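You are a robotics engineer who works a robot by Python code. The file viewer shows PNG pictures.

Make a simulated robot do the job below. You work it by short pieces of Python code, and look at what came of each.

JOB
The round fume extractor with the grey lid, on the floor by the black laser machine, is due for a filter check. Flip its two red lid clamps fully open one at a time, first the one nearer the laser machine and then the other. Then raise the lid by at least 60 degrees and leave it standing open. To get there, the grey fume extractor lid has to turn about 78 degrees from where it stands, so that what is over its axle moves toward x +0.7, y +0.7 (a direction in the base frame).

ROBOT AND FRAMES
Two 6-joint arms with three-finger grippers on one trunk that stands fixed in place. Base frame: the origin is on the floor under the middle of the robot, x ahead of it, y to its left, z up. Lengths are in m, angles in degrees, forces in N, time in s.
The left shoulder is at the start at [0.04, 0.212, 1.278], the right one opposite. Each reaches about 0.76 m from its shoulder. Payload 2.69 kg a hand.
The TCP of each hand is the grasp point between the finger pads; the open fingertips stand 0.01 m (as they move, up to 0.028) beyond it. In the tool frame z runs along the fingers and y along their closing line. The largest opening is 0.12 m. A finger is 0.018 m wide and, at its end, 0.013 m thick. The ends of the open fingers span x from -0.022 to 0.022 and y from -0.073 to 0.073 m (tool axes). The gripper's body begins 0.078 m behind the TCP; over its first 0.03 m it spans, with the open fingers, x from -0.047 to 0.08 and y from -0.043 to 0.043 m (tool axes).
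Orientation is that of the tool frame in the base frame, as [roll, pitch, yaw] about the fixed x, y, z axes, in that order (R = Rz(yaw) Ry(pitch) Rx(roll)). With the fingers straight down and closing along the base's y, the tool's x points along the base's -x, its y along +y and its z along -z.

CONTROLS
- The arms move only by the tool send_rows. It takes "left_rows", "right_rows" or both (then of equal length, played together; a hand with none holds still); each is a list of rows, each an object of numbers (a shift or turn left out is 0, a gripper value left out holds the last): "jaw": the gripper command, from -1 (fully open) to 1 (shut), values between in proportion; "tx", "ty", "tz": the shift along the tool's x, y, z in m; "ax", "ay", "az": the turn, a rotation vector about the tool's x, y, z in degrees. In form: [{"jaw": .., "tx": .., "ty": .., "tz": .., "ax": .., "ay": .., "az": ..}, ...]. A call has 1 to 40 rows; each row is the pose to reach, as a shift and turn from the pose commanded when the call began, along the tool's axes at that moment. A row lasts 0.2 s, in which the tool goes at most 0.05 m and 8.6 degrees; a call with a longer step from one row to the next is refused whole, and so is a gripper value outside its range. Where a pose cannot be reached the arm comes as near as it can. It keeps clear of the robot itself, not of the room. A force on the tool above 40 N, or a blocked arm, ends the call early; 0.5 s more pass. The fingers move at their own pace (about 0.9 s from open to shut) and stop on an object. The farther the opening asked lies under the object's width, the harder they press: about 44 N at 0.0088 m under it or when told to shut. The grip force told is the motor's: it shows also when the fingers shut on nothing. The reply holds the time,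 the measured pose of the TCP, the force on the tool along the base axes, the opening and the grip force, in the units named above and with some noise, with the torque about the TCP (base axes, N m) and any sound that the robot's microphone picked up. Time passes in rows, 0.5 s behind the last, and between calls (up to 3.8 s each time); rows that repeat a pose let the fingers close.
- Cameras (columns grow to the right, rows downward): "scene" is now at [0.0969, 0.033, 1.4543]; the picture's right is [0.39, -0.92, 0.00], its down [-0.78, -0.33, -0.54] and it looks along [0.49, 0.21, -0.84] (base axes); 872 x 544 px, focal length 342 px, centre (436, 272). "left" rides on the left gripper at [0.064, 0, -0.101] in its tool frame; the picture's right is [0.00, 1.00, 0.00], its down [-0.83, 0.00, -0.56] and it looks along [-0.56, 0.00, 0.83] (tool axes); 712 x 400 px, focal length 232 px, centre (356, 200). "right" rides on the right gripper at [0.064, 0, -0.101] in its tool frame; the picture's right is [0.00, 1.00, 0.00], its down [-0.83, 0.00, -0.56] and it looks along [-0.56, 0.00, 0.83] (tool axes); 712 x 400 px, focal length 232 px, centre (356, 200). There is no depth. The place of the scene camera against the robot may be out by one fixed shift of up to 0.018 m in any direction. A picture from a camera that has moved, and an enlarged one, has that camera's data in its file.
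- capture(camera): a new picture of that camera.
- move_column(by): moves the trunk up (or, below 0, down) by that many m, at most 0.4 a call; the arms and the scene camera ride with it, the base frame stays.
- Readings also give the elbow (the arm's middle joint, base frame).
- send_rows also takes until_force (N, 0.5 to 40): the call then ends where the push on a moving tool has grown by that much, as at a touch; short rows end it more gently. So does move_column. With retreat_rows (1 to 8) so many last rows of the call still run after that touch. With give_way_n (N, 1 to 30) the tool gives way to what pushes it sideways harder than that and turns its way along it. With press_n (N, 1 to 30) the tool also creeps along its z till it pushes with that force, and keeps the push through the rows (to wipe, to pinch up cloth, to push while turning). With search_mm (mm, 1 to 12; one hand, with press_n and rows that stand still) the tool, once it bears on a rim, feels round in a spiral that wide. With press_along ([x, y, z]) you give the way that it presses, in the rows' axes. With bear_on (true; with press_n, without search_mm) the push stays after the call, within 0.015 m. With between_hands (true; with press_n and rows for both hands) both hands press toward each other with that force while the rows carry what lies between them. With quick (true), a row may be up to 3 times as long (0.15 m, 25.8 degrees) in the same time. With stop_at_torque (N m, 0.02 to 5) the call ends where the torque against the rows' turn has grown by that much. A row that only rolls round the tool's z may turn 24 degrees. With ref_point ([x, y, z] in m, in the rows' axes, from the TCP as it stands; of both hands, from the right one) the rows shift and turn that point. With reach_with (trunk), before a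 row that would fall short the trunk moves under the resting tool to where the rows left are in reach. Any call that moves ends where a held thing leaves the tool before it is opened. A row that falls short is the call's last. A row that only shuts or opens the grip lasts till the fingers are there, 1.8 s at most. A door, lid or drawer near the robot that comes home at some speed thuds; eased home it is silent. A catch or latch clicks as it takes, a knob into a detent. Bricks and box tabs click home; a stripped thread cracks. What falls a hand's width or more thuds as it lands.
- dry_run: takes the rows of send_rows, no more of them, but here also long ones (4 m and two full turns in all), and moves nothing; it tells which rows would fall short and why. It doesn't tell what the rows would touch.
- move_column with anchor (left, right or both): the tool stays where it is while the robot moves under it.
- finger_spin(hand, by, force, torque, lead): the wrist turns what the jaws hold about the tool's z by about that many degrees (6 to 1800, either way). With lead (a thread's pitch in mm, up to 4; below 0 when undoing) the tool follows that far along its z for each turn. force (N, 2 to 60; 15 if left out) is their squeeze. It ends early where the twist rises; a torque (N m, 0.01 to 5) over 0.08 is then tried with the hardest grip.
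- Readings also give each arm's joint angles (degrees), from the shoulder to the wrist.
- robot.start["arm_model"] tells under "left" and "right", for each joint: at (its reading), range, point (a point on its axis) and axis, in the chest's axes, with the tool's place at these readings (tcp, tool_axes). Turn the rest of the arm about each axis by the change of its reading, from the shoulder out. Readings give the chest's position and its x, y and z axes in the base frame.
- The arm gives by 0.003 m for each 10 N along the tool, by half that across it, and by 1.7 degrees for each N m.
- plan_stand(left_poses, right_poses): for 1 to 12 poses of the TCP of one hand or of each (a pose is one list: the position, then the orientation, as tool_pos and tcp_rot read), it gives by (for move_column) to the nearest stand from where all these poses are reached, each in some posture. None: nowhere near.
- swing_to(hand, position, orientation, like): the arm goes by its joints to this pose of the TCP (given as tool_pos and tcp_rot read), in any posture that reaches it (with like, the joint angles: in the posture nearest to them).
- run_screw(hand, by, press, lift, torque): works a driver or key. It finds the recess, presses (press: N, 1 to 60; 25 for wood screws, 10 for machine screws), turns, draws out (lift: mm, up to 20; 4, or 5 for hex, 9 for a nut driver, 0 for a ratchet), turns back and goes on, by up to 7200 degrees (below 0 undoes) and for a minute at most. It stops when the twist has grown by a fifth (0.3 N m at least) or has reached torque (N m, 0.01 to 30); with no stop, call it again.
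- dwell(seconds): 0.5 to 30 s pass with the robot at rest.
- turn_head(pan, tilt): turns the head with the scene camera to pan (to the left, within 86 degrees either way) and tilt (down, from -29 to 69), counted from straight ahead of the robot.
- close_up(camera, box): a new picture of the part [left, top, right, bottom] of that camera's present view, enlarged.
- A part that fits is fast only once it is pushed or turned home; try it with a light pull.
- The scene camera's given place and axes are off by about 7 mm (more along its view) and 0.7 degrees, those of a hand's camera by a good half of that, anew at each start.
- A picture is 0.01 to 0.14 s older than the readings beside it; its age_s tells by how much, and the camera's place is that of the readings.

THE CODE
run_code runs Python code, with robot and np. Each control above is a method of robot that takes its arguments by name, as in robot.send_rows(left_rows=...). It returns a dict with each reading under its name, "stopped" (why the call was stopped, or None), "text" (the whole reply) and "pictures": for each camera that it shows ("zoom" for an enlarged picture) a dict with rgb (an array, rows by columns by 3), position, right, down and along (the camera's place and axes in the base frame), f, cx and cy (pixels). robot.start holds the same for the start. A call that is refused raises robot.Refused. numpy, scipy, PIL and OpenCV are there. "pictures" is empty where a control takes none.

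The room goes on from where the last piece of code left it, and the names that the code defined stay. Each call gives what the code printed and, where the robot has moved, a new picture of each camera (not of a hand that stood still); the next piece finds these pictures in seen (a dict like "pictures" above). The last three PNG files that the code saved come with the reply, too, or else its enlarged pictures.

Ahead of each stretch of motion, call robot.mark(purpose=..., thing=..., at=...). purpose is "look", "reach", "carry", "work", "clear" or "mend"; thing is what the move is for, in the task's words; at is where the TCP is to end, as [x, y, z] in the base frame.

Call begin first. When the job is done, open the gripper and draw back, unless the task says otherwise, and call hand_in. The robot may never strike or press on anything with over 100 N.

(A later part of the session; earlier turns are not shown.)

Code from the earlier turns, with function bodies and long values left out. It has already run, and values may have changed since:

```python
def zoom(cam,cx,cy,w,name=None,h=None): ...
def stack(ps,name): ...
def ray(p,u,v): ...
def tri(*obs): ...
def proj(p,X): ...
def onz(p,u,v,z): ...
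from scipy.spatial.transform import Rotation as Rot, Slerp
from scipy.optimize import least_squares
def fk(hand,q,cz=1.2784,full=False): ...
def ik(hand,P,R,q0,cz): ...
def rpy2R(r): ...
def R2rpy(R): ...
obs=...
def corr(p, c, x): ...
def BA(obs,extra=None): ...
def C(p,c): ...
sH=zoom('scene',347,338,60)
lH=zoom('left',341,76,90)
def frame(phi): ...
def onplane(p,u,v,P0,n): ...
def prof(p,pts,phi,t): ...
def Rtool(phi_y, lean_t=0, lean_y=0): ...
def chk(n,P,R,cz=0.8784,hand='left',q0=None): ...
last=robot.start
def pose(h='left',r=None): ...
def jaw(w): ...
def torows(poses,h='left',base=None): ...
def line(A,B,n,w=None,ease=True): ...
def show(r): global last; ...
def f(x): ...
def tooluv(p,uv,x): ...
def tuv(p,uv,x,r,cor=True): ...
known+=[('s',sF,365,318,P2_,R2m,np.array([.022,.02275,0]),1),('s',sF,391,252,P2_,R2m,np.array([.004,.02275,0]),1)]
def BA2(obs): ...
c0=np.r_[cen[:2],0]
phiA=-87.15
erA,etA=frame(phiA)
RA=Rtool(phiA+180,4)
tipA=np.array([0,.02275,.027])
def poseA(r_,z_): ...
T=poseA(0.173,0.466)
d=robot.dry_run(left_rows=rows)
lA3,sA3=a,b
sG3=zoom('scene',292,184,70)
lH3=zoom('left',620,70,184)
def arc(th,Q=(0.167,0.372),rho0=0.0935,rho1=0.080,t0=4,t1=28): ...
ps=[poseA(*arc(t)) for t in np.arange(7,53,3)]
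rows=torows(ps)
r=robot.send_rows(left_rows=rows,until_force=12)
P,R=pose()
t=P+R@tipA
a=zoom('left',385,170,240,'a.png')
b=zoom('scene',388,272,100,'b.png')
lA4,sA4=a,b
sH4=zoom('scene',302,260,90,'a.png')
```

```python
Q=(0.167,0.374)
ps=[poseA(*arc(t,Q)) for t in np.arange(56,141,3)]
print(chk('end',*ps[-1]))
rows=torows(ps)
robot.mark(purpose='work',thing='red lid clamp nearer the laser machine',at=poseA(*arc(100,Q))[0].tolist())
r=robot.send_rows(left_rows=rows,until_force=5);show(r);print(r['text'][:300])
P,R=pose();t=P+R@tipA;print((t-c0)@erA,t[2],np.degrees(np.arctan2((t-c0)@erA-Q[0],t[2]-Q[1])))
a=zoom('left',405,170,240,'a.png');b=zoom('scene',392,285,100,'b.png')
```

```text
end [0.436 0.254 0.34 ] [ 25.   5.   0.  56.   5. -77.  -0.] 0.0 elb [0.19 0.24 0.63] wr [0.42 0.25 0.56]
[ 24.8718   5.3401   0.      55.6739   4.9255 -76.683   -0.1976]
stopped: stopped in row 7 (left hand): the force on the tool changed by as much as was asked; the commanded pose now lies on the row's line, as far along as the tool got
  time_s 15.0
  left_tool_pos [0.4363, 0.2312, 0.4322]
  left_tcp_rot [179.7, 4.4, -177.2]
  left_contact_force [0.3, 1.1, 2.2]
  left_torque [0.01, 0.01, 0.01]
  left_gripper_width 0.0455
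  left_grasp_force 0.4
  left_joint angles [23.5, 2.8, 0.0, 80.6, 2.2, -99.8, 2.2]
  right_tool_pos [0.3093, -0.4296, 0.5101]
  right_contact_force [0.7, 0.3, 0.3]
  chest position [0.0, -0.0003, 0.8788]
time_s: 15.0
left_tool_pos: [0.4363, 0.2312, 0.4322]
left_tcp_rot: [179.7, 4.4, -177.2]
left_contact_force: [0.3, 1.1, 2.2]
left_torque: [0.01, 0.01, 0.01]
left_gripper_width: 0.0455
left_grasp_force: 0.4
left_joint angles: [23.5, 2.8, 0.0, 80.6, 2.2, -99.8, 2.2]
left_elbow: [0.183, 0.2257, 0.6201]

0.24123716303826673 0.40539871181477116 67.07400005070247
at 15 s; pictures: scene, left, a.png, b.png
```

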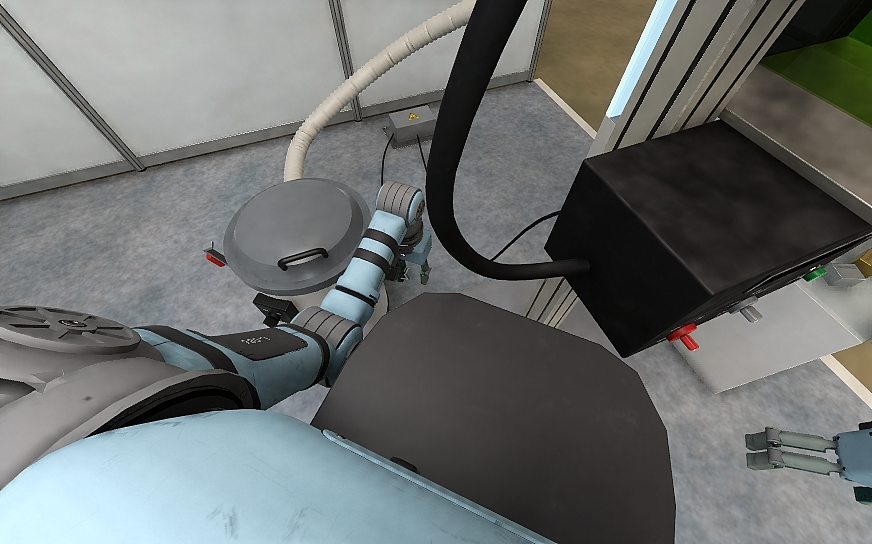

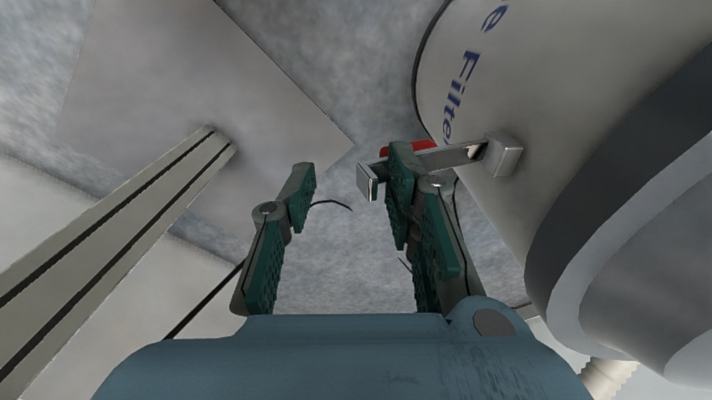

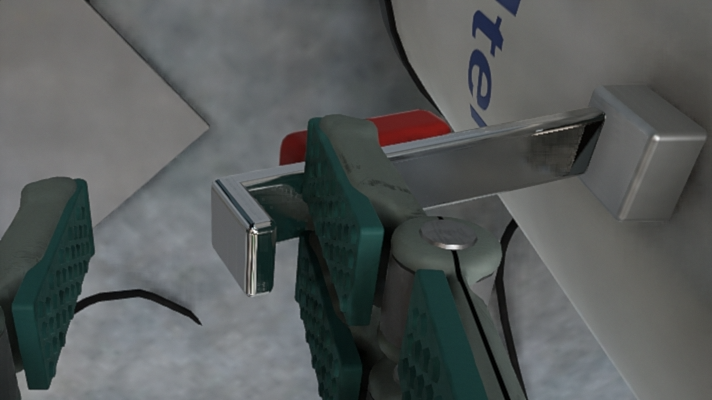

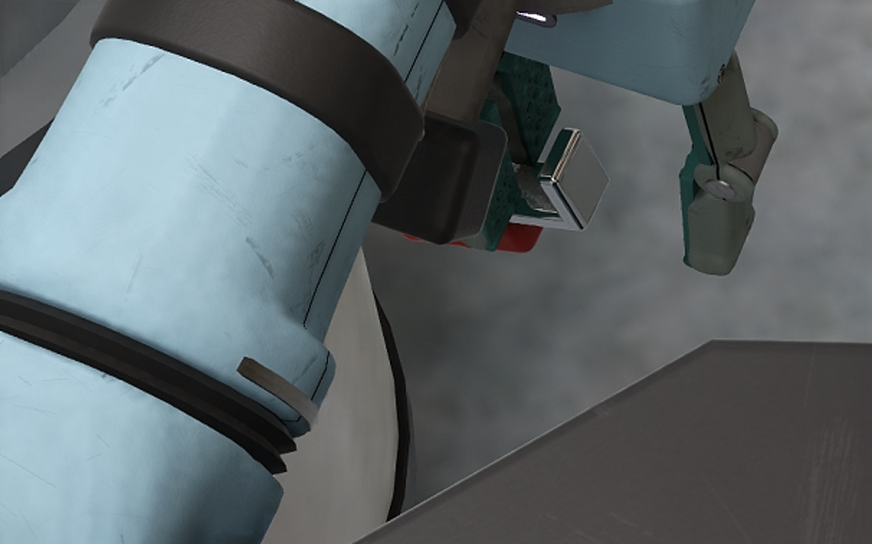

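```python
prof(C(a,'l'),[('top out',(213,181)),('hook in top',(253,232)),('bot in',(605,114))],phiA,-0.0085)
ps=[poseA(*arc(t,Q)) for t in np.arange(68.5,92,1.5)]
r=robot.send_rows(left_rows=torows(ps),until_force=9);show(r)
P,R=pose();t=P+R@tipA;print((t-c0)@erA,t[2],np.degrees(np.arctan2((t-c0)@erA-Q[0],t[2]-Q[1])))
a=zoom('left',405,170,240,'a.png');sL5=zoom('scene',290,235,200,'b.png')
```

```text
top out 0.261 0.4059
hook in top 0.2537 0.4258
bot in 0.1622 0.3736
stopped: stopped in row 4 (left hand): the force on the tool changed by as much as was asked; the commanded pose now lies on the row's line, as far along as the tool got
  time_s 16.2
  left_tool_pos [0.4367, 0.2316, 0.4322]
  left_tcp_rot [179.8, 3.9, -177.2]
  left_contact_force [0.4, 0.1, 0.6]
  left_torque [0.02, 0.05, -0.02]
  left_gripper_width 0.0455
  left_grasp_force 0.3
  left_joint angles [23.8, 3.0, 0.0, 80.1, 2.6, -100.0, 2.2]
  right_tool_pos [0.3093, -0.4296, 0.5102]
  right_contact_force [0.3, 0.8, 0.4]
  chest position [0.0, -0.0003, 0.8788]
0.24090429470309968 0.4053419170066647 67.01878685997082
at 16 s; pictures: scene, a.png, b.png
```

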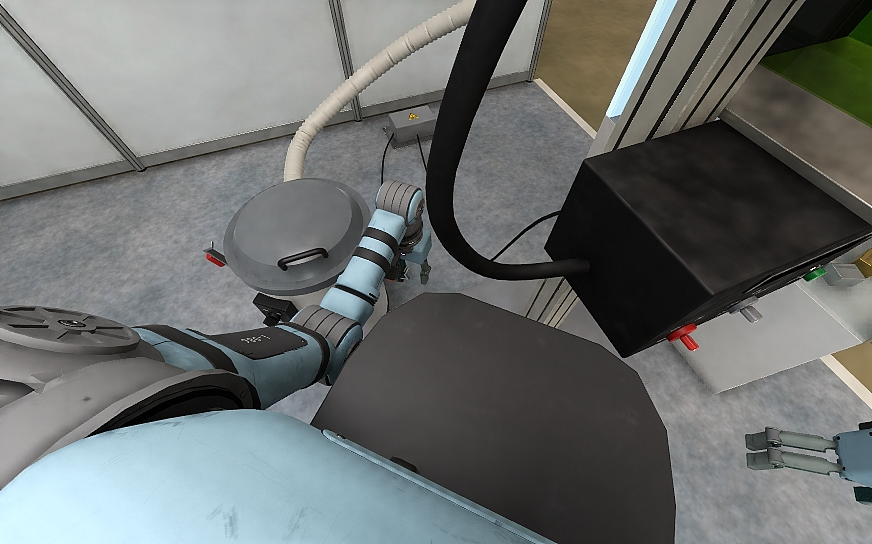

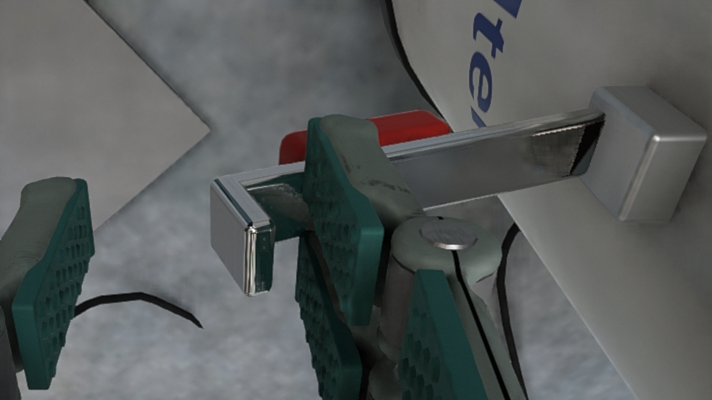

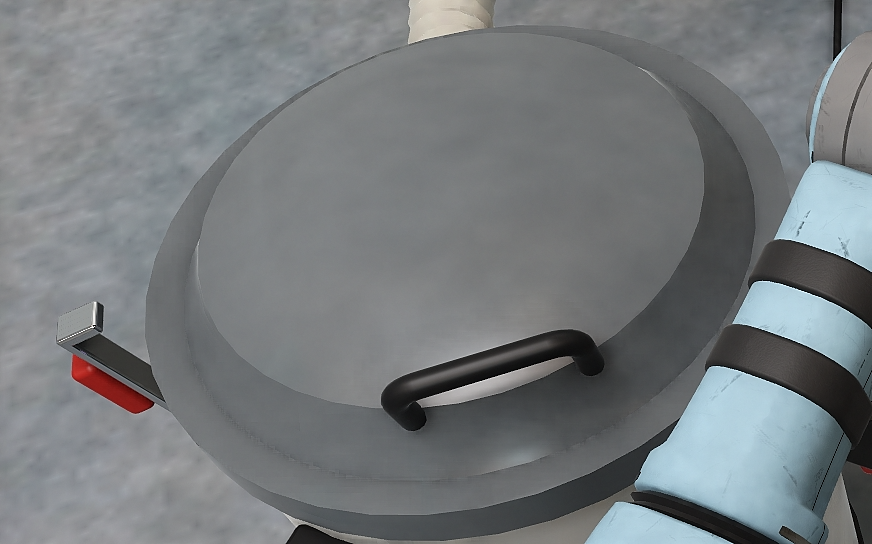

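```python
from scipy.interpolate import CubicSpline,PchipInterpolator
from scipy.spatial.transform import RotationSpline
obs['Ano']+=[('l',lA3,297,244)];obs['Ani']+=[('l',lA3,393,254)];obs['Afi']+=[('l',lA3,388,322)];obs['Afo']+=[('l',lA3,299,309)]
obs['A4']=[('l',lA4,267,198),('s',sA4,574,284)];obs['A4i']=[('l',lA4,329,242),('s',sA4,523,233)]
obs['fplate']+=[('l',lA3,239,157),('l',lA4,257,125)]
obs['blk']+=[('l',lA3,420,108),('l',lA4,633,112)]
obs['footL']=[('s',sH,264,358),('l',lH,481,88),('s',sH4,271,354)]
obs['footR']=[('s',sH,652,217),('l',lH,256,345),('s',sH4,663,235)]
cx_,PT,s=BA2(obs)
print(cx_.reshape(6,3)*np.array([1,57.3]*3)[:,None],s.x[18:21]); print(s.cost)
s=least_squares(f,[.42,.49,.46,.15],loss='soft_l1',f_scale=.001);print(s.x);cen=s.x;c0=np.r_[cen[:2],0]
for n in PT:
    d=PT[n]-cen[:3];print(n,PT[n],np.hypot(*d[:2]).round(4),np.degrees(np.arctan2(d[1],d[0])).round(1),d[2].round(4))
def spline(W,n,w=None):
    Ps=np.array([x[0] for x in W]);Rs=Rot.from_matrix([x[1] for x in W])
    seg=np.linalg.norm(np.diff(Ps,axis=0),axis=1)+0.15*(Rs[:-1].inv()*Rs[1:]).magnitude()
    u=np.r_[0,np.cumsum(seg)];u/=u[-1]
    cs=PchipInterpolator(u,Ps);rs=RotationSpline(u,Rs)
    v=np.minimum(1,np.minimum(np.arange(1,n+1),np.arange(n,0,-1))/3.);ss=np.cumsum(v)/v.sum()
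    return [(cs(min(s,1)),rs(min(s,1)).as_matrix(),w) for s in ss]
phiB=130.6;erB,etB=frame(phiB);tipB=np.array([0,-.02275,.027])
def poseB(r_,z_,lt=10,ly=0):
    R=Rtool(phiB,lt,ly);return (c0+erB*r_+[0,0,z_]-R@tipB,R)
for a_ in [(0.173,0.505,10,0),(0.173,0.466,8,0),(0.21,0.44,10,4),(0.241,0.405,12,8),(0.245,0.39,12,8)]: chk('B',*poseB(*a_))
W=[pose(),(np.array([0.432,0.238,0.51]),Rtool(93,12)),(np.array([0.41,0.32,0.585]),Rtool(100,24)),(np.array([0.36,0.47,0.592]),Rtool(115,19)),(np.array([0.31,0.61,0.565]),Rtool(128,11)),poseB(0.173,0.505,10)]
ps=spline(W,17);q=last['left_joint angles']
for P,R,_ in ps: q=chk('',P,R,q0=q)
```

```text
[[ 0.0007  0.0075  0.0093]
 [ 0.1024  0.3372 -0.0196]
 [ 0.002  -0.0022 -0.0063]
 [ 0.0765  0.3401  0.1327]
 [-0.0043  0.0007 -0.0056]
 [ 0.0242 -0.0008 -0.0797]] [ 0.01    0.0275 -0.0001]
15.364490633327252
[0.4264 0.4949 0.4624 0.1579]
Afi [0.4433 0.3185 0.4735] 0.1773 -84.5 0.0111
Afo [0.4442 0.299  0.4685] 0.1967 -84.8 0.0061
Ano [0.4281 0.2981 0.4677] 0.1968 -89.5 0.0053
Ani [0.427  0.3178 0.4726] 0.1771 -89.8 0.0102
Bno [0.2934 0.6384 0.467 ] 0.1956 132.9 0.0046
Bfo [0.3054 0.6485 0.4674] 0.1955 128.2 0.005
Bfi [0.3182 0.6332 0.4728] 0.1756 128.0 0.0105
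Bni [0.3055 0.6226 0.4734] 0.1758 133.5 0.011
hL [0.5253 0.6494 0.4352] 0.1834 57.4 -0.0272
hR [0.5832 0.5951 0.4318] 0.1861 32.6 -0.0306
ft [ 0.3335 -0.1399  0.7734] 0.6416 -98.3 0.311
rt [ 0.4701 -0.0018  0.7746] 0.4986 -85.0 0.3122
pc [ 0.4813 -0.2912  0.7799] 0.788 -86.0 0.3175
rb [ 0.4691 -0.0021  0.6026] 0.4988 -85.1 0.1402
green [ 0.5196 -0.3407  0.655 ] 0.8408 -83.6 0.1926
sign [1.4043 0.6994 0.0904] 0.999 11.8 -0.372
Abot [0.4255 0.3256 0.371 ] 0.1693 -90.3 -0.0913
blk [0.4226 0.3325 0.3957] 0.1625 -91.4 -0.0667
fplate [0.5981 0.2464 0.0142] 0.3021 -55.4 -0.4482
A4 [0.4308 0.2455 0.4259] 0.2495 -89.0 -0.0365
A4i [0.4292 0.2569 0.4441] 0.2381 -89.3 -0.0183
footL [0.3168 0.4409 0.4873] 0.1222 -153.8 0.0249
footR [0.373  0.3834 0.4889] 0.1237 -115.6 0.0265
B [0.295 0.641 0.532] [ -3.  74.   0.  64.  74. -71.  17.] 0.0 elb [0.06 0.49 0.79] wr [0.27 0.62 0.75]
B [0.296 0.641 0.493] [  8.  64.   0.  54.  63. -74.   9.] 0.0 elb [0.09 0.48 0.76] wr [0.27 0.62 0.71]
B [0.273 0.667 0.468] [  7.  63.   0.  49.  60. -68.   5.] 0.0 elb [0.08 0.47 0.75] wr [0.25 0.63 0.68]
B [0.253 0.689 0.434] [ 10.  58.   0.  38.  53. -60.  -2.] 0.0 elb [0.1  0.46 0.73] wr [0.24 0.64 0.65]
B [0.25  0.692 0.419] [ 17.  56.   0.  28.  51. -57.  -8.] 0.0 elb [0.12 0.45 0.73] wr [0.24 0.64 0.63]
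 [0.436 0.232 0.446] [  23.    3.    0.   85.    3. -102.    2.] 0.0 elb [0.18 0.23 0.62] wr [0.42 0.23 0.67]
 [0.435 0.233 0.472] [  22.    4.    0.   92.    3. -107.    3.] 0.0 elb [0.18 0.23 0.62] wr [0.41 0.23 0.69]
 [0.432 0.237 0.506] [  21.    5.    0.  101.    5. -111.    4.] 0.0 elb [0.17 0.24 0.62] wr [0.39 0.24 0.72]
 [0.428 0.25  0.536] [  20.    8.    0.  110.    8. -114.    6.] 0.0 elb [0.17 0.25 0.62] wr [0.37 0.25 0.75]
 [0.421 0.276 0.564] [  19.   16.    0.  117.   15. -115.   13.] 1.2 elb [0.16 0.29 0.62] wr [0.35 0.27 0.77]
 [0.413 0.308 0.582] [  17.   26.    0.  121.   24. -113.   21.] 0.0 elb [0.15 0.34 0.63] wr [0.33 0.3  0.78]
 [0.404 0.339 0.587] [  13.   35.    0.  123.   31. -108.   29.] 0.0 elb [0.12 0.38 0.65] wr [0.31 0.32 0.79]
 [0.393 0.373 0.589] [  10.   46.    0.  122.   39. -101.   36.] 0.0 elb [0.1  0.42 0.68] wr [0.3  0.35 0.79]
 [0.381 0.409 0.591] [  5.  58.   0. 119.  48. -92.  42.] 0.0 elb [0.08 0.46 0.73] wr [0.3  0.38 0.79]
 [0.368 0.446 0.592] [ -1.  70.   0. 115.  56. -83.  46.] 0.0 elb [0.07 0.49 0.78] wr [0.3  0.42 0.8 ]
 [0.356 0.481 0.592] [-10.  82.   0. 109.  66. -71.  48.] 0.0 elb [0.06 0.5  0.83] wr [0.29 0.45 0.8 ]
 [0.344 0.516 0.589] [-17.  90.   0. 101.  75. -63.  46.] 3.5 elb [0.07 0.5  0.87] wr [0.3  0.49 0.8 ]
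 [0.332 0.552 0.583] [-18.  90.   0.  92.  80. -62.  39.] 5.0 elb [0.07 0.5  0.87] wr [0.3  0.52 0.8 ]
 [0.32  0.585 0.574] [-20.  90.   0.  83.  86. -61.  32.] 3.2 elb [0.07 0.5  0.87] wr [0.29 0.56 0.79]
 [0.308 0.615 0.562] [-16.  85.   0.  76.  84. -64.  25.] 0.0 elb [0.06 0.5  0.85] wr [0.28 0.59 0.78]
 [0.3   0.632 0.543] [ -6.  77.   0.  69.  77. -69.  20.] 0.0 elb [0.06 0.5  0.81] wr [0.27 0.61 0.76]
 [0.295 0.641 0.532] [ -3.  74.   0.  64.  74. -71.  17.] 0.0 elb [0.06 0.49 0.79] wr [0.27 0.62 0.75]
at 16 s; pictures: none, as the robot has not moved
```

```python
W=[pose(),(np.array([0.433,0.238,0.505]),Rtool(93,13)),(np.array([0.42,0.32,0.578]),Rtool(100,24)),(np.array([0.385,0.47,0.582]),Rtool(115,14)),(np.array([0.325,0.60,0.557]),Rtool(127,9)),poseB(0.173,0.500,8)]
ps=spline(W,16);q=last['left_joint angles'];ok=True
for P,R,_ in ps:
    q,e=ik('left',P,R,q,0.8788);print(P,q.round(0),round(e,1));ok&=e<0.5
rows=torows(ps);d=robot.dry_run(left_rows=rows);print(d['text'])
if ok and 'every row' in d['text']:
    robot.mark(purpose='reach',thing='other red lid clamp',at=ps[-1][0].tolist())
    show(robot.send_rows(left_rows=rows))
    lB6=zoom('left',330,130,240,'a.png');sB6=zoom('scene',216,245,100,'b.png');sA6=zoom('scene',385,270,80,'c.png');r6=last
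```

```text
[0.4363 0.2318 0.446 ] [  23.    3.    0.   85.    3. -102.    2.] 0.0
[0.4352 0.2335 0.4721] [  21.    4.    0.   93.    3. -106.    3.] 0.0
[0.4329 0.2382 0.506 ] [  20.    5.    0.  103.    5. -110.    4.] 0.0
[0.4295 0.2563 0.5384] [  19.   10.    0.  111.    9. -112.    8.] 0.0
[0.4249 0.289  0.5665] [  18.   19.    0.  117.   17. -113.   15.] 0.0
[0.4194 0.3232 0.5782] [  16.   28.    0.  119.   25. -109.   22.] 0.0
[0.4128 0.3575 0.5799] [  15.   37.    0.  117.   33. -105.   28.] 0.0
[0.4048 0.395  0.5811] [  14.   46.    0.  113.   40. -102.   32.] 0.0
[0.3955 0.4334 0.5818] [ 14.  52.   0. 107.  47. -99.  33.] 0.0
[0.3847 0.4708 0.582 ] [ 13.  58.   0. 100.  52. -97.  32.] 0.0
[0.3713 0.5076 0.5795] [ 12.  63.   0.  93.  57. -93.  30.] 0.0
[0.3548 0.5444 0.5731] [  8.  67.   0.  86.  62. -88.  28.] 0.0
[0.3365 0.5797 0.5637] [  5.  71.   0.  79.  66. -83.  25.] 0.0
[0.3175 0.6121 0.551 ] [  3.  72.   0.  70.  69. -79.  20.] 0.0
[0.3034 0.6317 0.5354] [  3.  71.   0.  64.  69. -77.  15.] 0.0
[0.2962 0.6411 0.5267] [  4.  70.   0.  60.  68. -76.  13.] 0.0
every row is in reach
stopped: None
  time_s 19.8
  left_tool_pos [0.2969, 0.6432, 0.5233]
  left_tcp_rot [-179.2, 7.6, -139.5]
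  left_contact_force [-0.5, 0.5, -1.1]
  left_torque [0.05, -0.02, 0.01]
  left_gripper_width 0.0455
  left_grasp_force 0.1
  left_joint angles [7.8, 68.0, 0.0, 56.9, 66.7, -77.2, 10.0]
  right_tool_pos [0.3094, -0.4294, 0.5102]
  right_contact_force [-1.0, 0.4, 1.2]
  chest position [0.0002, -0.0, 0.8788]
at 20 s; pictures: scene, left, a.png, b.png, c.png
```

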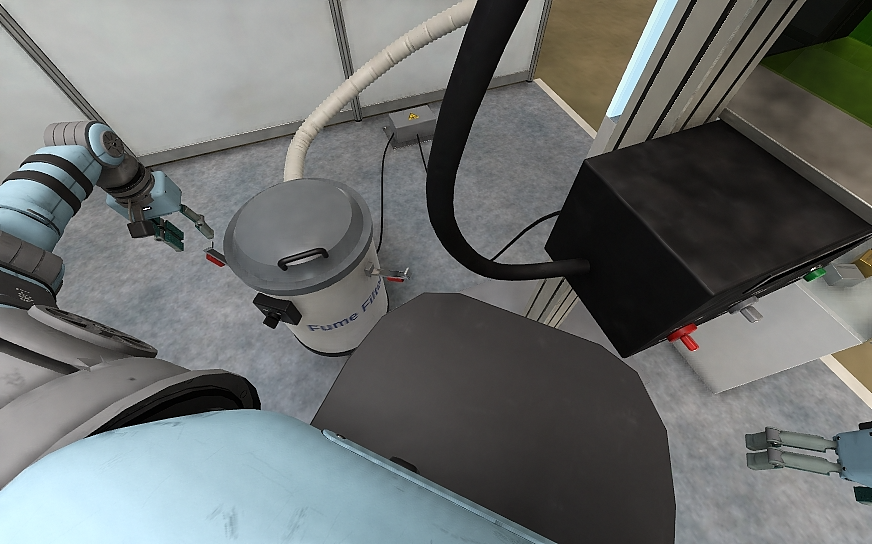

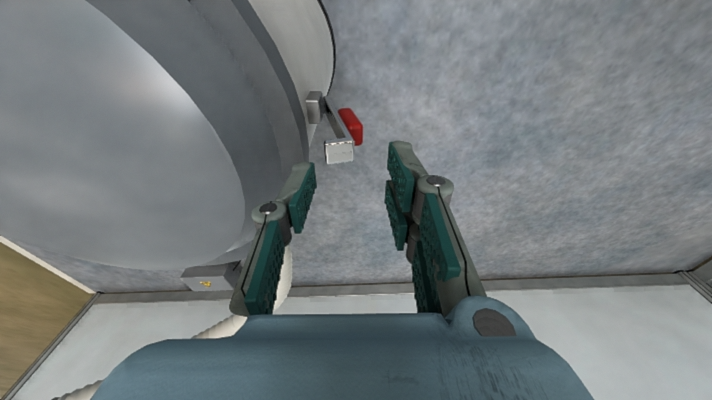

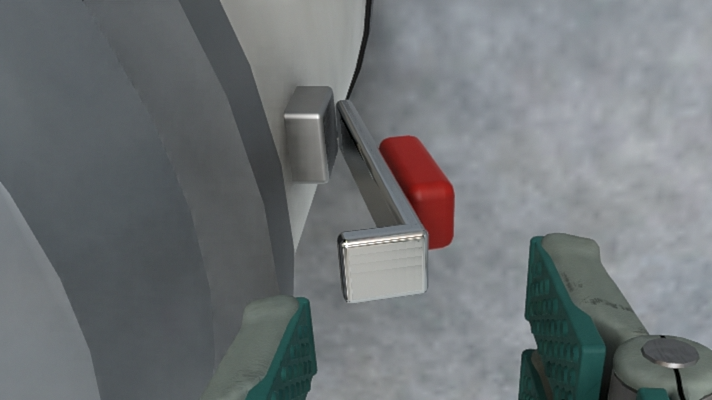

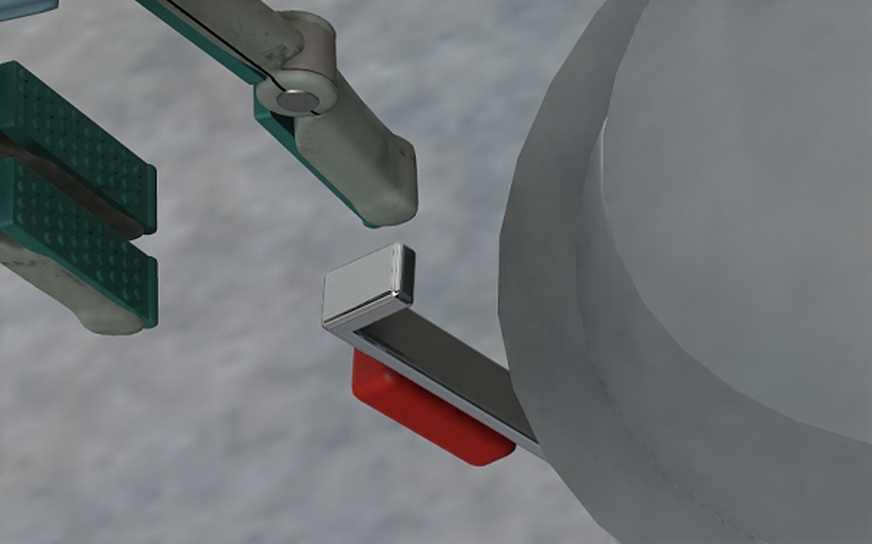

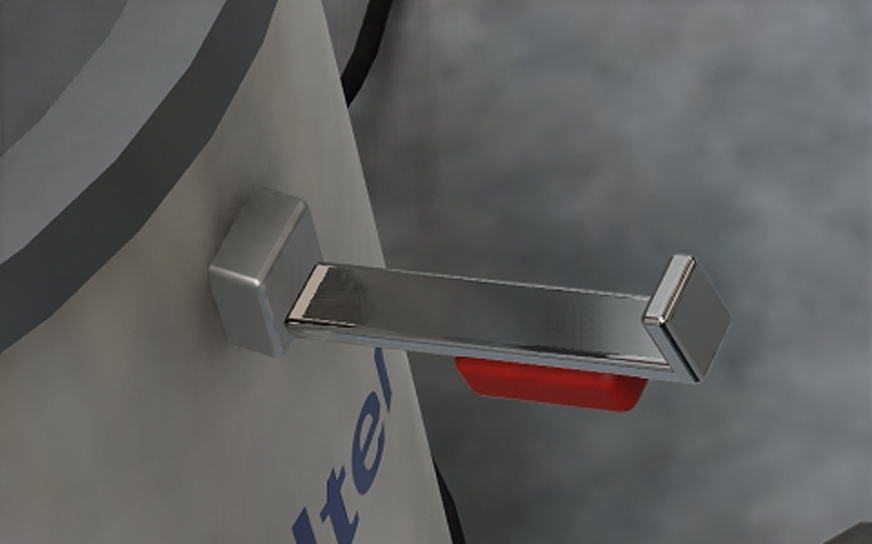

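```python
L6=seen['left'];S6=seen['scene']
for n in ['Bno','Bfo','Bfi','Bni']: print(n,proj(C(lB6,'l'),PT[n]))
obs['Bno']+=[('l',lB6,427,233)];obs['Bfo']+=[('l',lB6,427,292)];obs['Bfi']+=[('l',lB6,348,303)];obs['Bni']+=[('l',lB6,342,243)]
obs['sign']+=[('l',L6,207,284)]
P6,R6=pose()
known+=[('s',sB6,157,327,P6,R6,np.array([.022,.02275,0]),1),('s',sB6,157,258,P6,R6,np.array([.004,.02275,0]),1),('s',sB6,157,233,P6,R6,np.array([-.004,.02275,0]),1),('s',sB6,156,165,P6,R6,np.array([-.022,.02275,0]),1)]
cx_,PT,s=BA2(obs)
print(cx_.reshape(6,3)*np.array([1,57.3]*3)[:,None],s.x[18:21]); print(s.cost)
s=least_squares(f,[.42,.49,.46,.15],loss='soft_l1',f_scale=.001);print(s.x);cen=s.x;c0=np.r_[cen[:2],0]
for n in ['Afi','Ani','Bno','Bfo','Bfi','Bni','hL','hR','footL','footR']:
    d=PT[n]-cen[:3];print(n,PT[n],np.hypot(*d[:2]).round(4),np.degrees(np.arctan2(d[1],d[0])).round(1),d[2].round(4))
for uv in [(178,0),(228,100),(258,190),(275,270)]:
    X=onz(C(lB6,'l'),*uv,cen[2]);print(np.hypot(*(X-c0)[:2]))
t=P6+R6@tipB;print((t-c0)@erB,(t-c0)@etB,t[2])
```

```text
Bno [420.1979 227.262 ]
Bfo [420.6946 285.1917]
Bfi [340.3033 296.3147]
Bni [333.9014 236.1377]
[[ 0.0017  0.0099  0.0068]
 [ 0.2422  0.2614  0.0164]
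 [ 0.0019 -0.0027 -0.0074]
 [ 0.0247  0.4261  0.2747]
 [-0.0049 -0.0003 -0.006 ]
 [ 0.0058 -0.0212 -0.038 ]] [0.0102 0.0285 0.0003]
19.331574845820292
[0.4263 0.4964 0.4616 0.1586]
Afi [0.4432 0.3189 0.4726] 0.1783 -84.6 0.011
Ani [0.4268 0.3183 0.4717] 0.1781 -89.9 0.0101
Bno [0.293  0.6404 0.4665] 0.1963 132.8 0.0049
Bfo [0.3052 0.6505 0.4674] 0.196 128.2 0.0059
Bfi [0.318  0.6354 0.4726] 0.1762 127.9 0.011
Bni [0.3052 0.6246 0.473 ] 0.1764 133.4 0.0114
hL [0.5239 0.6494 0.4389] 0.1815 57.5 -0.0227
hR [0.5817 0.5955 0.4353] 0.1842 32.5 -0.0263
footL [0.3163 0.4421 0.4864] 0.1227 -153.7 0.0248
footR [0.3726 0.3843 0.4881] 0.1243 -115.6 0.0265
0.15697152859031466
0.15706963207771338
0.15646098971846048
0.156287331283327
0.17257332916237234 -0.0007402947074932718 0.4968546384559724
at 20 s; pictures: none, as the robot has not moved
```

```python
QB=(0.166,0.373)
ps=[poseB(0.172,z,8) for z in (0.492,0.487,0.482,0.477,0.472,0.4675)]
for t in np.arange(6.5,84,3.3):
    s=min(1,t/67);ps.append(poseB(*arc(t,QB),8+4*s,6*s))
rows=torows(ps);d=robot.dry_run(left_rows=rows);print(len(rows),d['text'])
if 'every row' in d['text']:
    robot.mark(purpose='work',thing='other red lid clamp',at=poseB(*arc(68,QB),12,6)[0].tolist())
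    show(robot.send_rows(left_rows=rows,until_force=10))
    P,R=pose();t=P+R@tipB;print((t-c0)@erB,t[2],np.degrees(np.arctan2((t-c0)@erB-QB[0],t[2]-QB[1])))
    lB7=zoom('left',280,170,260,'a.png');sB7=zoom('scene',206,265,100,'b.png');r7=last
```

```text
30 every row is in reach
stopped: stopped in row 28 (left hand): the force on the tool changed by as much as was asked; the commanded pose now lies on the row's line, as far along as the tool got
  time_s 25.9
  left_tool_pos [0.2538, 0.6875, 0.4342]
  left_tcp_rot [174.3, 11.7, -140.5]
  left_contact_force [0.3, -3.0, 3.1]
  left_torque [-0.16, -0.06, -0.03]
  left_gripper_width 0.0459
  left_grasp_force 1.5
  left_joint angles [12.7, 58.3, 0.0, 33.6, 56.2, -59.8, -6.2]
  right_tool_pos [0.3096, -0.4297, 0.5098]
  right_contact_force [1.1, -0.1, -0.4]
  chest position [0.0008, -0.0009, 0.8785]
0.23732271052906098 0.4056791322353151 65.38336869734363
at 26 s; pictures: scene, left, a.png, b.png
```

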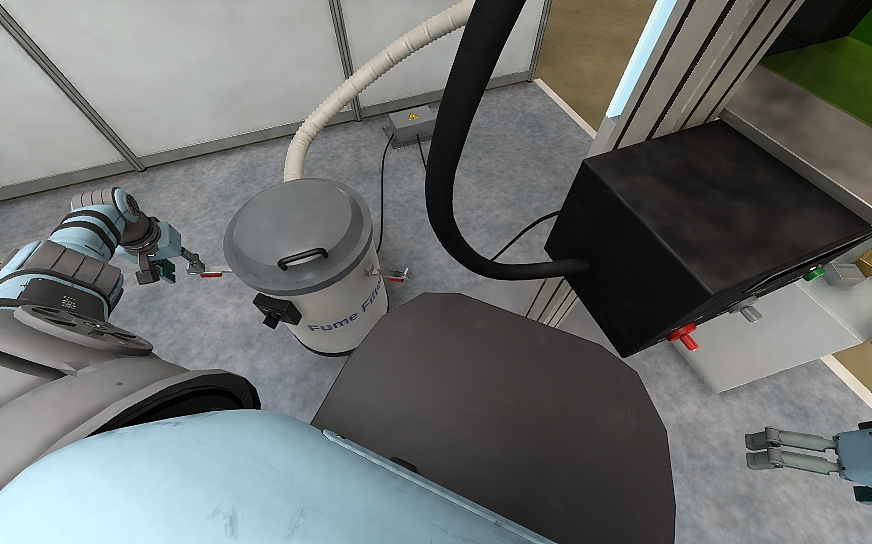

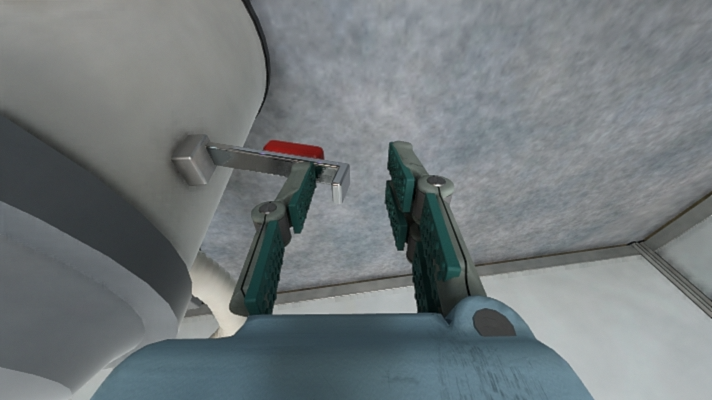

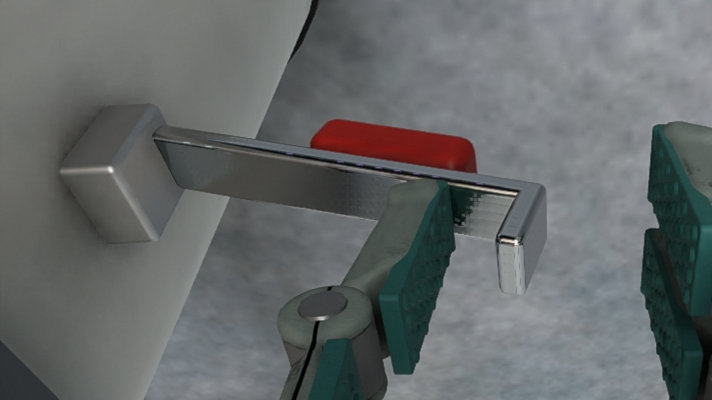

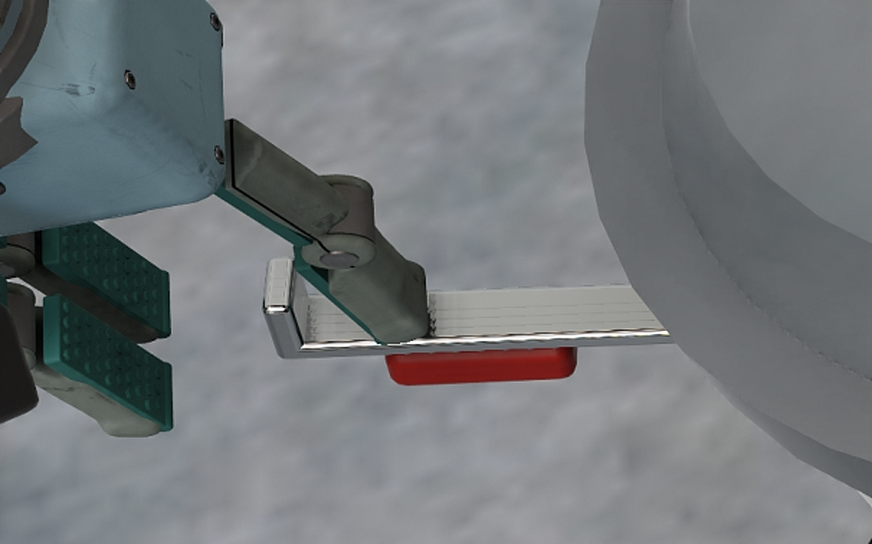

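```python
prof(C(lB7,'l'),[('top out',(544,184)),('bot out',(163,125))],phiB,0.0085)
prof(C(sA6,'s'),[('top out',(700,383)),('bot out',(292,336))],phiA,-0.0085)
eu,ev=frame(45.2)
# bar centre line: intersect planes from several views
def plane(p,a,b):
    o,d1=ray(p,*a);_,d2=ray(p,*b);n=np.cross(d1,d2);return o,n/np.linalg.norm(n)
edges=[(C(sH,'s'),(300,279),(560,189)),(C(sH,'s'),(320,336),(570,247)),(C(sH4,'s'),(300,243),(540,174)),(C(sH4,'s'),(320,299),(560,229)),(C(lH,'l'),(240,262),(390,90)),(C(lH,'l'),(295,275),(410,146))]
pl=[plane(*e) for e in edges]
def g(x): return [abs((c0+eu*x[0]+[0,0,x[1]]-o)@n)-x[2] for o,n in pl]
s=least_squares(g,[-.1167,.518,.0065]);print(s.x,s.fun);bar=s.x
# lid profile from scene picture: intersect with the plane through the lid's axis
for n,uv in [('dome edge',(450,313)),('cone foot',(560,445))]:
    print(n,[ (round(z,3),np.hypot(*(onz(C(sH4,'s'),*uv,z)-c0)[:2]).round(4)) for z in (.4616,.48,.49,.50)])
def circ(pts,x0):
    def f2(x): return [np.hypot(*(onz(p,*uv,x[0])-c0)[:2])-x[1] for p,uv in pts]
    s=least_squares(f2,x0);return s.x,np.round(s.fun,4)
p5=C(sL5,'s')
print('dome edge',circ([(p5,uv) for uv in [(197,255),(230,333),(300,390),(370,408),(500,390),(640,310),(695,230),(703,165),(660,85)]],[.49,.12]))
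print('cone foot',circ([(p5,uv) for uv in [(190,340),(240,425),(330,470),(450,480),(560,452),(720,315),(754,235)]],[.46,.14]))
print('rim bottom',circ([(p5,uv) for uv in [(240,488),(330,528),(420,541),(500,535),(570,505),(655,448)]],[.44,.158]))
stack([lH3,sG3],'a.png')
```

```text
top out 0.2601 0.4065
bot out 0.1634 0.3704
top out 0.2616 0.4044
bot out 0.1648 0.3686
[-0.1211  0.5233  0.0062] [-0.0058  0.0058 -0.0055  0.0059  0.0052 -0.0056]
dome edge [(0.462, np.float64(0.1)), (0.48, np.float64(0.1145)), (0.49, np.float64(0.1224)), (0.5, np.float64(0.1304))]
cone foot [(0.462, np.float64(0.1419)), (0.48, np.float64(0.1554)), (0.49, np.float64(0.1628)), (0.5, np.float64(0.1701))]
dome edge (array([0.4913, 0.1197]), array([ 0.0012, -0.0024,  0.0001,  0.0014, -0.0005, -0.0003,  0.0004,
        0.0002, -0.0002]))
cone foot (array([0.4611, 0.1395]), array([ 0.0001,  0.0005,  0.0002,  0.0013,  0.0009, -0.0032,  0.0001]))
rim bottom (array([0.4493, 0.1621]), array([-0.0013,  0.0003,  0.0029,  0.0048, -0.0001, -0.0067]))
at 26 s; pictures: a.png
```

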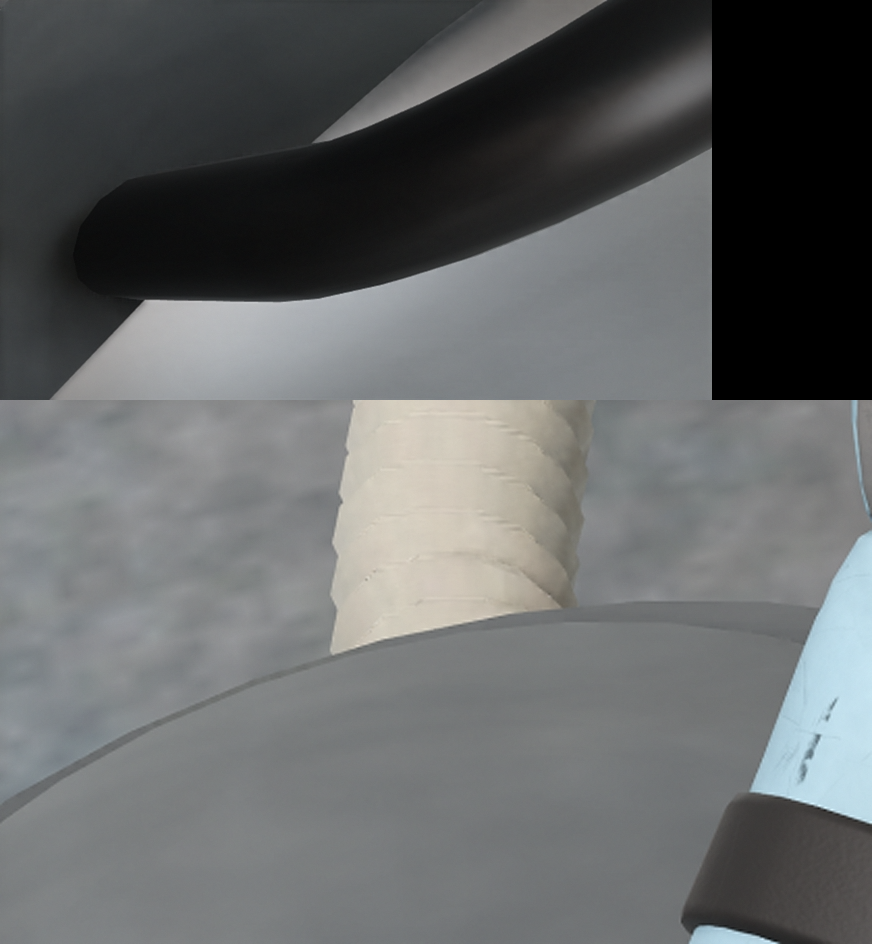

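```python
def g(x):
    X=c0+eu*x[0]+[0,0,x[1]];r=[]
    for i in range(0,len(pl),2):
        (o,n1),(_,n2)=pl[i],pl[i+1]
        d1,d2=(X-o)@n1,(X-o)@n2
        r+=[(d1+d2)/2,abs(d1-d2)/2-x[2]]
    return r
s=least_squares(g,[-.1167,.518,.0065]);print(s.x,s.fun);bar=s.x
for uv in [(330,528),(420,541),(500,535)]:
    print([ (z,np.hypot(*(onz(p5,*uv,z)-c0)[:2]).round(4)) for z in (.435,.44,.445)])
H=np.array([0.168,0.442])
def lidpt(uz,beta,H_=None):
    H_=H if H_ is None else H_
    d=np.array(uz)-H_;b=np.radians(beta)
    return H_+np.array([d[0]*np.cos(b)+d[1]*np.sin(b),-d[0]*np.sin(b)+d[1]*np.cos(b)])
def poseH(beta,alpha,g_=0.014,back=0,yoff=0):
    u,z=lidpt(bar[:2],beta);R=Rtool(45.2,0,alpha)
    return (c0+eu*u+[0,0,z]-R@np.array([0,-yoff,g_+back]),R)
lidprof=np.array([(-.158,.441),(-.158,.4616),(-.14,.4616),(-.12,.4913),(-.09,.499),(-.05,.505),(0,.508)])
lp=np.vstack([np.linspace(lidprof[i],lidprof[i+1],15) for i in range(len(lidprof)-1)])
def clear(rel,w,g_=0.014,yoff=0):
    a=np.radians(rel);zt=np.array([np.sin(a),-np.cos(a)]);yt=np.array([np.cos(a),np.sin(a)]);h=w/2
    outl=np.array([(-h,.028),(-h-.013,.028),(-h-.014,-.012),(-h-.020,-.021),(-h-.020,-.03),(-.042,-.078),(-.05,-.1),(-.06,-.13)])
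    up=np.array([(h,.028),(h+.013,.028)])
    pts=np.vstack([np.linspace(outl[i],outl[i+1],10) for i in range(len(outl)-1)]+[up])
    X=bar[:2]+(pts[:,:1]+yoff)*yt+(pts[:,1:]-g_)*zt
    D=np.linalg.norm(X[:,None]-lp[None],axis=2);i=np.unravel_index(D.argmin(),D.shape)
    return round(D.min(),4),pts[i[0]].round(3)
for rel in (30,45,60,75,90,100,105,110,115,120): print(rel,clear(rel,.012),clear(rel,.03))
q=last['left_joint angles']
for be,al in [(0,45),(0,55),(0,65),(20,55),(40,45),(60,36),(70,32),(70,36),(78,32),(78,35),(78,38),(85,42)]: q=chk(f'{be} {al}',*poseH(be,al),q0=[10,30,0,100,10,-60,-30])
```

```text
[-0.1269  0.5205  0.0056] [ 0.0002  0.0001 -0.0001  0.0001  0.0001 -0.0002]
[(0.435, np.float64(0.1567)), (0.44, np.float64(0.1586)), (0.445, np.float64(0.1606))]
[(0.435, np.float64(0.157)), (0.44, np.float64(0.1598)), (0.445, np.float64(0.1625))]
[(0.435, np.float64(0.1578)), (0.44, np.float64(0.1609)), (0.445, np.float64(0.1641))]
30 (np.float64(0.0148), array([-0.009,  0.028])) (np.float64(0.0161), array([-0.015,  0.028]))
45 (np.float64(0.0116), array([-0.016,  0.028])) (np.float64(0.0116), array([-0.016,  0.028]))
60 (np.float64(0.0072), array([-0.019,  0.028])) (np.float64(0.0063), array([-0.028,  0.028]))
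75 (np.float64(0.0067), array([-0.019,  0.028])) (np.float64(0.0003), array([-0.027,  0.028]))
90 (np.float64(0.0082), array([-0.019,  0.028])) (np.float64(0.0008), array([-0.028,  0.024]))
100 (np.float64(0.01), array([-0.019,  0.028])) (np.float64(0.0014), array([-0.028,  0.028]))
105 (np.float64(0.0107), array([-0.019,  0.015])) (np.float64(0.0018), array([-0.028,  0.015]))
110 (np.float64(0.0104), array([-0.019,  0.01 ])) (np.float64(0.0014), array([-0.028,  0.01 ]))
115 (np.float64(0.0101), array([-0.02 ,  0.006])) (np.float64(0.0014), array([-0.028,  0.01 ]))
120 (np.float64(0.0055), array([-0.031, -0.046])) (np.float64(0.0005), array([-0.029,  0.006]))
0 45 [0.33  0.399 0.53 ] [-16.  30.   0. 131. -10. -88. -31.] 0.0 elb [-0.    0.36  0.63] wr [0.22 0.29 0.69]
0 55 [0.329 0.398 0.529] [-21.  21.   0. 130. -26. -76. -32.] 0.0 elb [-0.03  0.32  0.61] wr [0.2  0.27 0.65]
0 65 [0.328 0.397 0.526] [-25.  14.   0. 125. -42. -62. -26.] 0.0 elb [-0.05  0.28  0.61] wr [0.19 0.26 0.62]
20 55 [0.36  0.43  0.625] [ -8.  42.   0. 138.  -6. -97. -28.] 0.0 elb [0.04 0.41 0.66] wr [0.23 0.3  0.75]
40 45 [0.414 0.484 0.702] [  17.   59.    0.  122.   27. -103.  -31.] 0.0 elb [0.11 0.46 0.74] wr [0.3  0.37 0.86]
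60 36 [0.483 0.553 0.748] [  50.   47.    0.   84.   20. -105.  -63.] 0.0 elb [0.21 0.42 0.77] wr [0.39 0.46 0.93]
70 32 [0.52  0.591 0.758] [ 69.  41.   0.  54.   8. -95. -76.] 0.0 elb [0.26 0.4  0.82] wr [0.44 0.51 0.94]
70 36 [0.52  0.591 0.757] [ 63.  42.   0.  62.  10. -95. -74.] 0.0 elb [0.25 0.41 0.8 ] wr [0.43 0.5  0.94]
78 32 [0.55  0.621 0.759] [ 92.  37.   0.  12.  -5. -71. -82.] 4.5 elb [0.27 0.39 0.91] wr [0.46 0.53 0.94]
78 35 [0.55  0.621 0.758] [ 83.  38.   0.  26.  -1. -76. -81.] 0.0 elb [0.27 0.39 0.88] wr [0.46 0.53 0.94]
78 38 [0.55  0.62  0.758] [ 75.  39.   0.  39.   3. -80. -79.] 0.0 elb [0.27 0.4  0.85] wr [0.45 0.52 0.93]
85 42 [0.575 0.646 0.753] [ 88.  38.   0.  12.  -5. -57. -81.] 5.9 elb [0.27 0.39 0.9 ] wr [0.46 0.54 0.91]
at 26 s; pictures: none, as the robot has not moved
```

```python
G=0.015
pre=poseH(0,55,G,0.05,0.003)
P,R=pose()
W=[(P,R),(P-R[:,2]*0.07+[0,0,0.003],Rtool(126,12,8)),(np.array([0.275,0.57,0.562]),Rtool(98,15,20)),(np.array([0.275,0.45,0.575]),Rtool(65,7,42)),pre]
ps=spline(W,17);ps=[(p[0],p[1],0.034 if i>4 else None) for i,p in enumerate(ps)]
q=last['left_joint angles'];ok=True
for P,R,_ in ps:
    q,e=ik('left',P,R,q,0.8788);ok&=e<0.5
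    lo=min((P+R@np.array(t))[2] for t in [(0.022,0.036,.028),(-0.022,0.036,.028),(0.009,-0.036,.028),(-.009,-0.036,.028),(0,-.043,-.027),(0.08,-.043,-.078)])
    print(P,q.round(0),round(e,1),round(lo,3),np.hypot(*(P-c0)[:2]).round(3))
rows=torows(ps);d=robot.dry_run(left_rows=rows);print(d['text'])
print(max(np.degrees(Rot.from_matrix(ps[i][1].T@ps[i+1][1]).magnitude()) for i in range(len(ps)-1)))
def alpha(be): return np.interp(be,[0,15,78,85],[55,53,37,37])
d2=robot.dry_run(left_rows=torows(ps[1::2]+[pre]+[poseH(be,alpha(be),G) for be in np.linspace(0,78,14)]));print(d2['text'])
```

```text
[0.252  0.6863 0.4483] [  6.  61.   0.  42.  60. -61.  -1.] 0.0 0.415 0.258
[0.2491 0.6823 0.4752] [ -5.  68.   0.  54.  66. -62.   6.] 0.0 0.442 0.257
[0.2473 0.6734 0.505 ] [-22.  79.   0.  65.  78. -55.  14.] 0.0 0.471 0.252
[0.2504 0.6592 0.5228] [-37.  90.   0.  71.  88. -47.  18.] 7.3 0.488 0.24
[0.2578 0.6382 0.5376] [-32.  90.   0.  77.  80. -53.  20.] 18.2 0.502 0.22
[0.2665 0.6134 0.5494] [-29.  90.   0.  86.  72. -59.  25.] 25.9 0.512 0.198
[0.2732 0.5878 0.5579] [-28.  90.   0.  96.  62. -63.  30.] 30.3 0.519 0.178
[0.275  0.5641 0.5631] [-29.  90.   0. 106.  53. -68.  35.] 32.2 0.523 0.166
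[0.275  0.5409 0.5671] [-31.  90.   0. 115.  44. -73.  40.] 30.3 0.525 0.158
[0.275  0.5173 0.5704] [-34.  90.   0. 124.  36. -77.  42.] 24.3 0.527 0.153
[0.275  0.4934 0.573 ] [-37.  90.   0. 131.  29. -81.  43.] 15.3 0.529 0.151
[0.275  0.4692 0.5746] [-41.  90.   0. 137.  21. -83.  43.] 4.2 0.529 0.154
[0.2752 0.4449 0.5749] [-60. 115.   0. 142.  15. -83.  71.] 0.0 0.529 0.16
[0.28   0.4202 0.5724] [-66. 127.   0. 144.  13. -86.  80.] 9.7 0.527 0.165
[0.2895 0.3951 0.5672] [-66. 134.   0. 144.  14. -83.  81.] 28.4 0.521 0.17
[0.2969 0.3783 0.5627] [-66. 140.   0. 144.  16. -80.  84.] 40.4 0.517 0.175
[0.3006 0.3698 0.5603] [-66. 144.   0. 144.  18. -79.  86.] 46.1 0.515 0.178
left hand would fall short: row 4, 5, 6, 7, 8, 9, 10, 11, 12, 13, 14, 15, 16, 17 (row 4: the arm can't take that pose from this posture; short by 0.011 m and 2.0 degrees; another posture of the arm reaches the last pose; with reach_with the robot looks for a place from which the rows are in reach)
7.8901839561122795
left hand would fall short: row 2, 3, 4, 5, 6, 7, 8, 9, 10, 11, 12, 13, 14, 15, 16, 17, 18, 19 (row 2: the arm can't take that pose from this posture; short by 0.011 m and 2.0 degrees; another posture of the arm reaches the last pose; with reach_with the robot looks for a place from which the rows are in reach)
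at 26 s; pictures: scene
```

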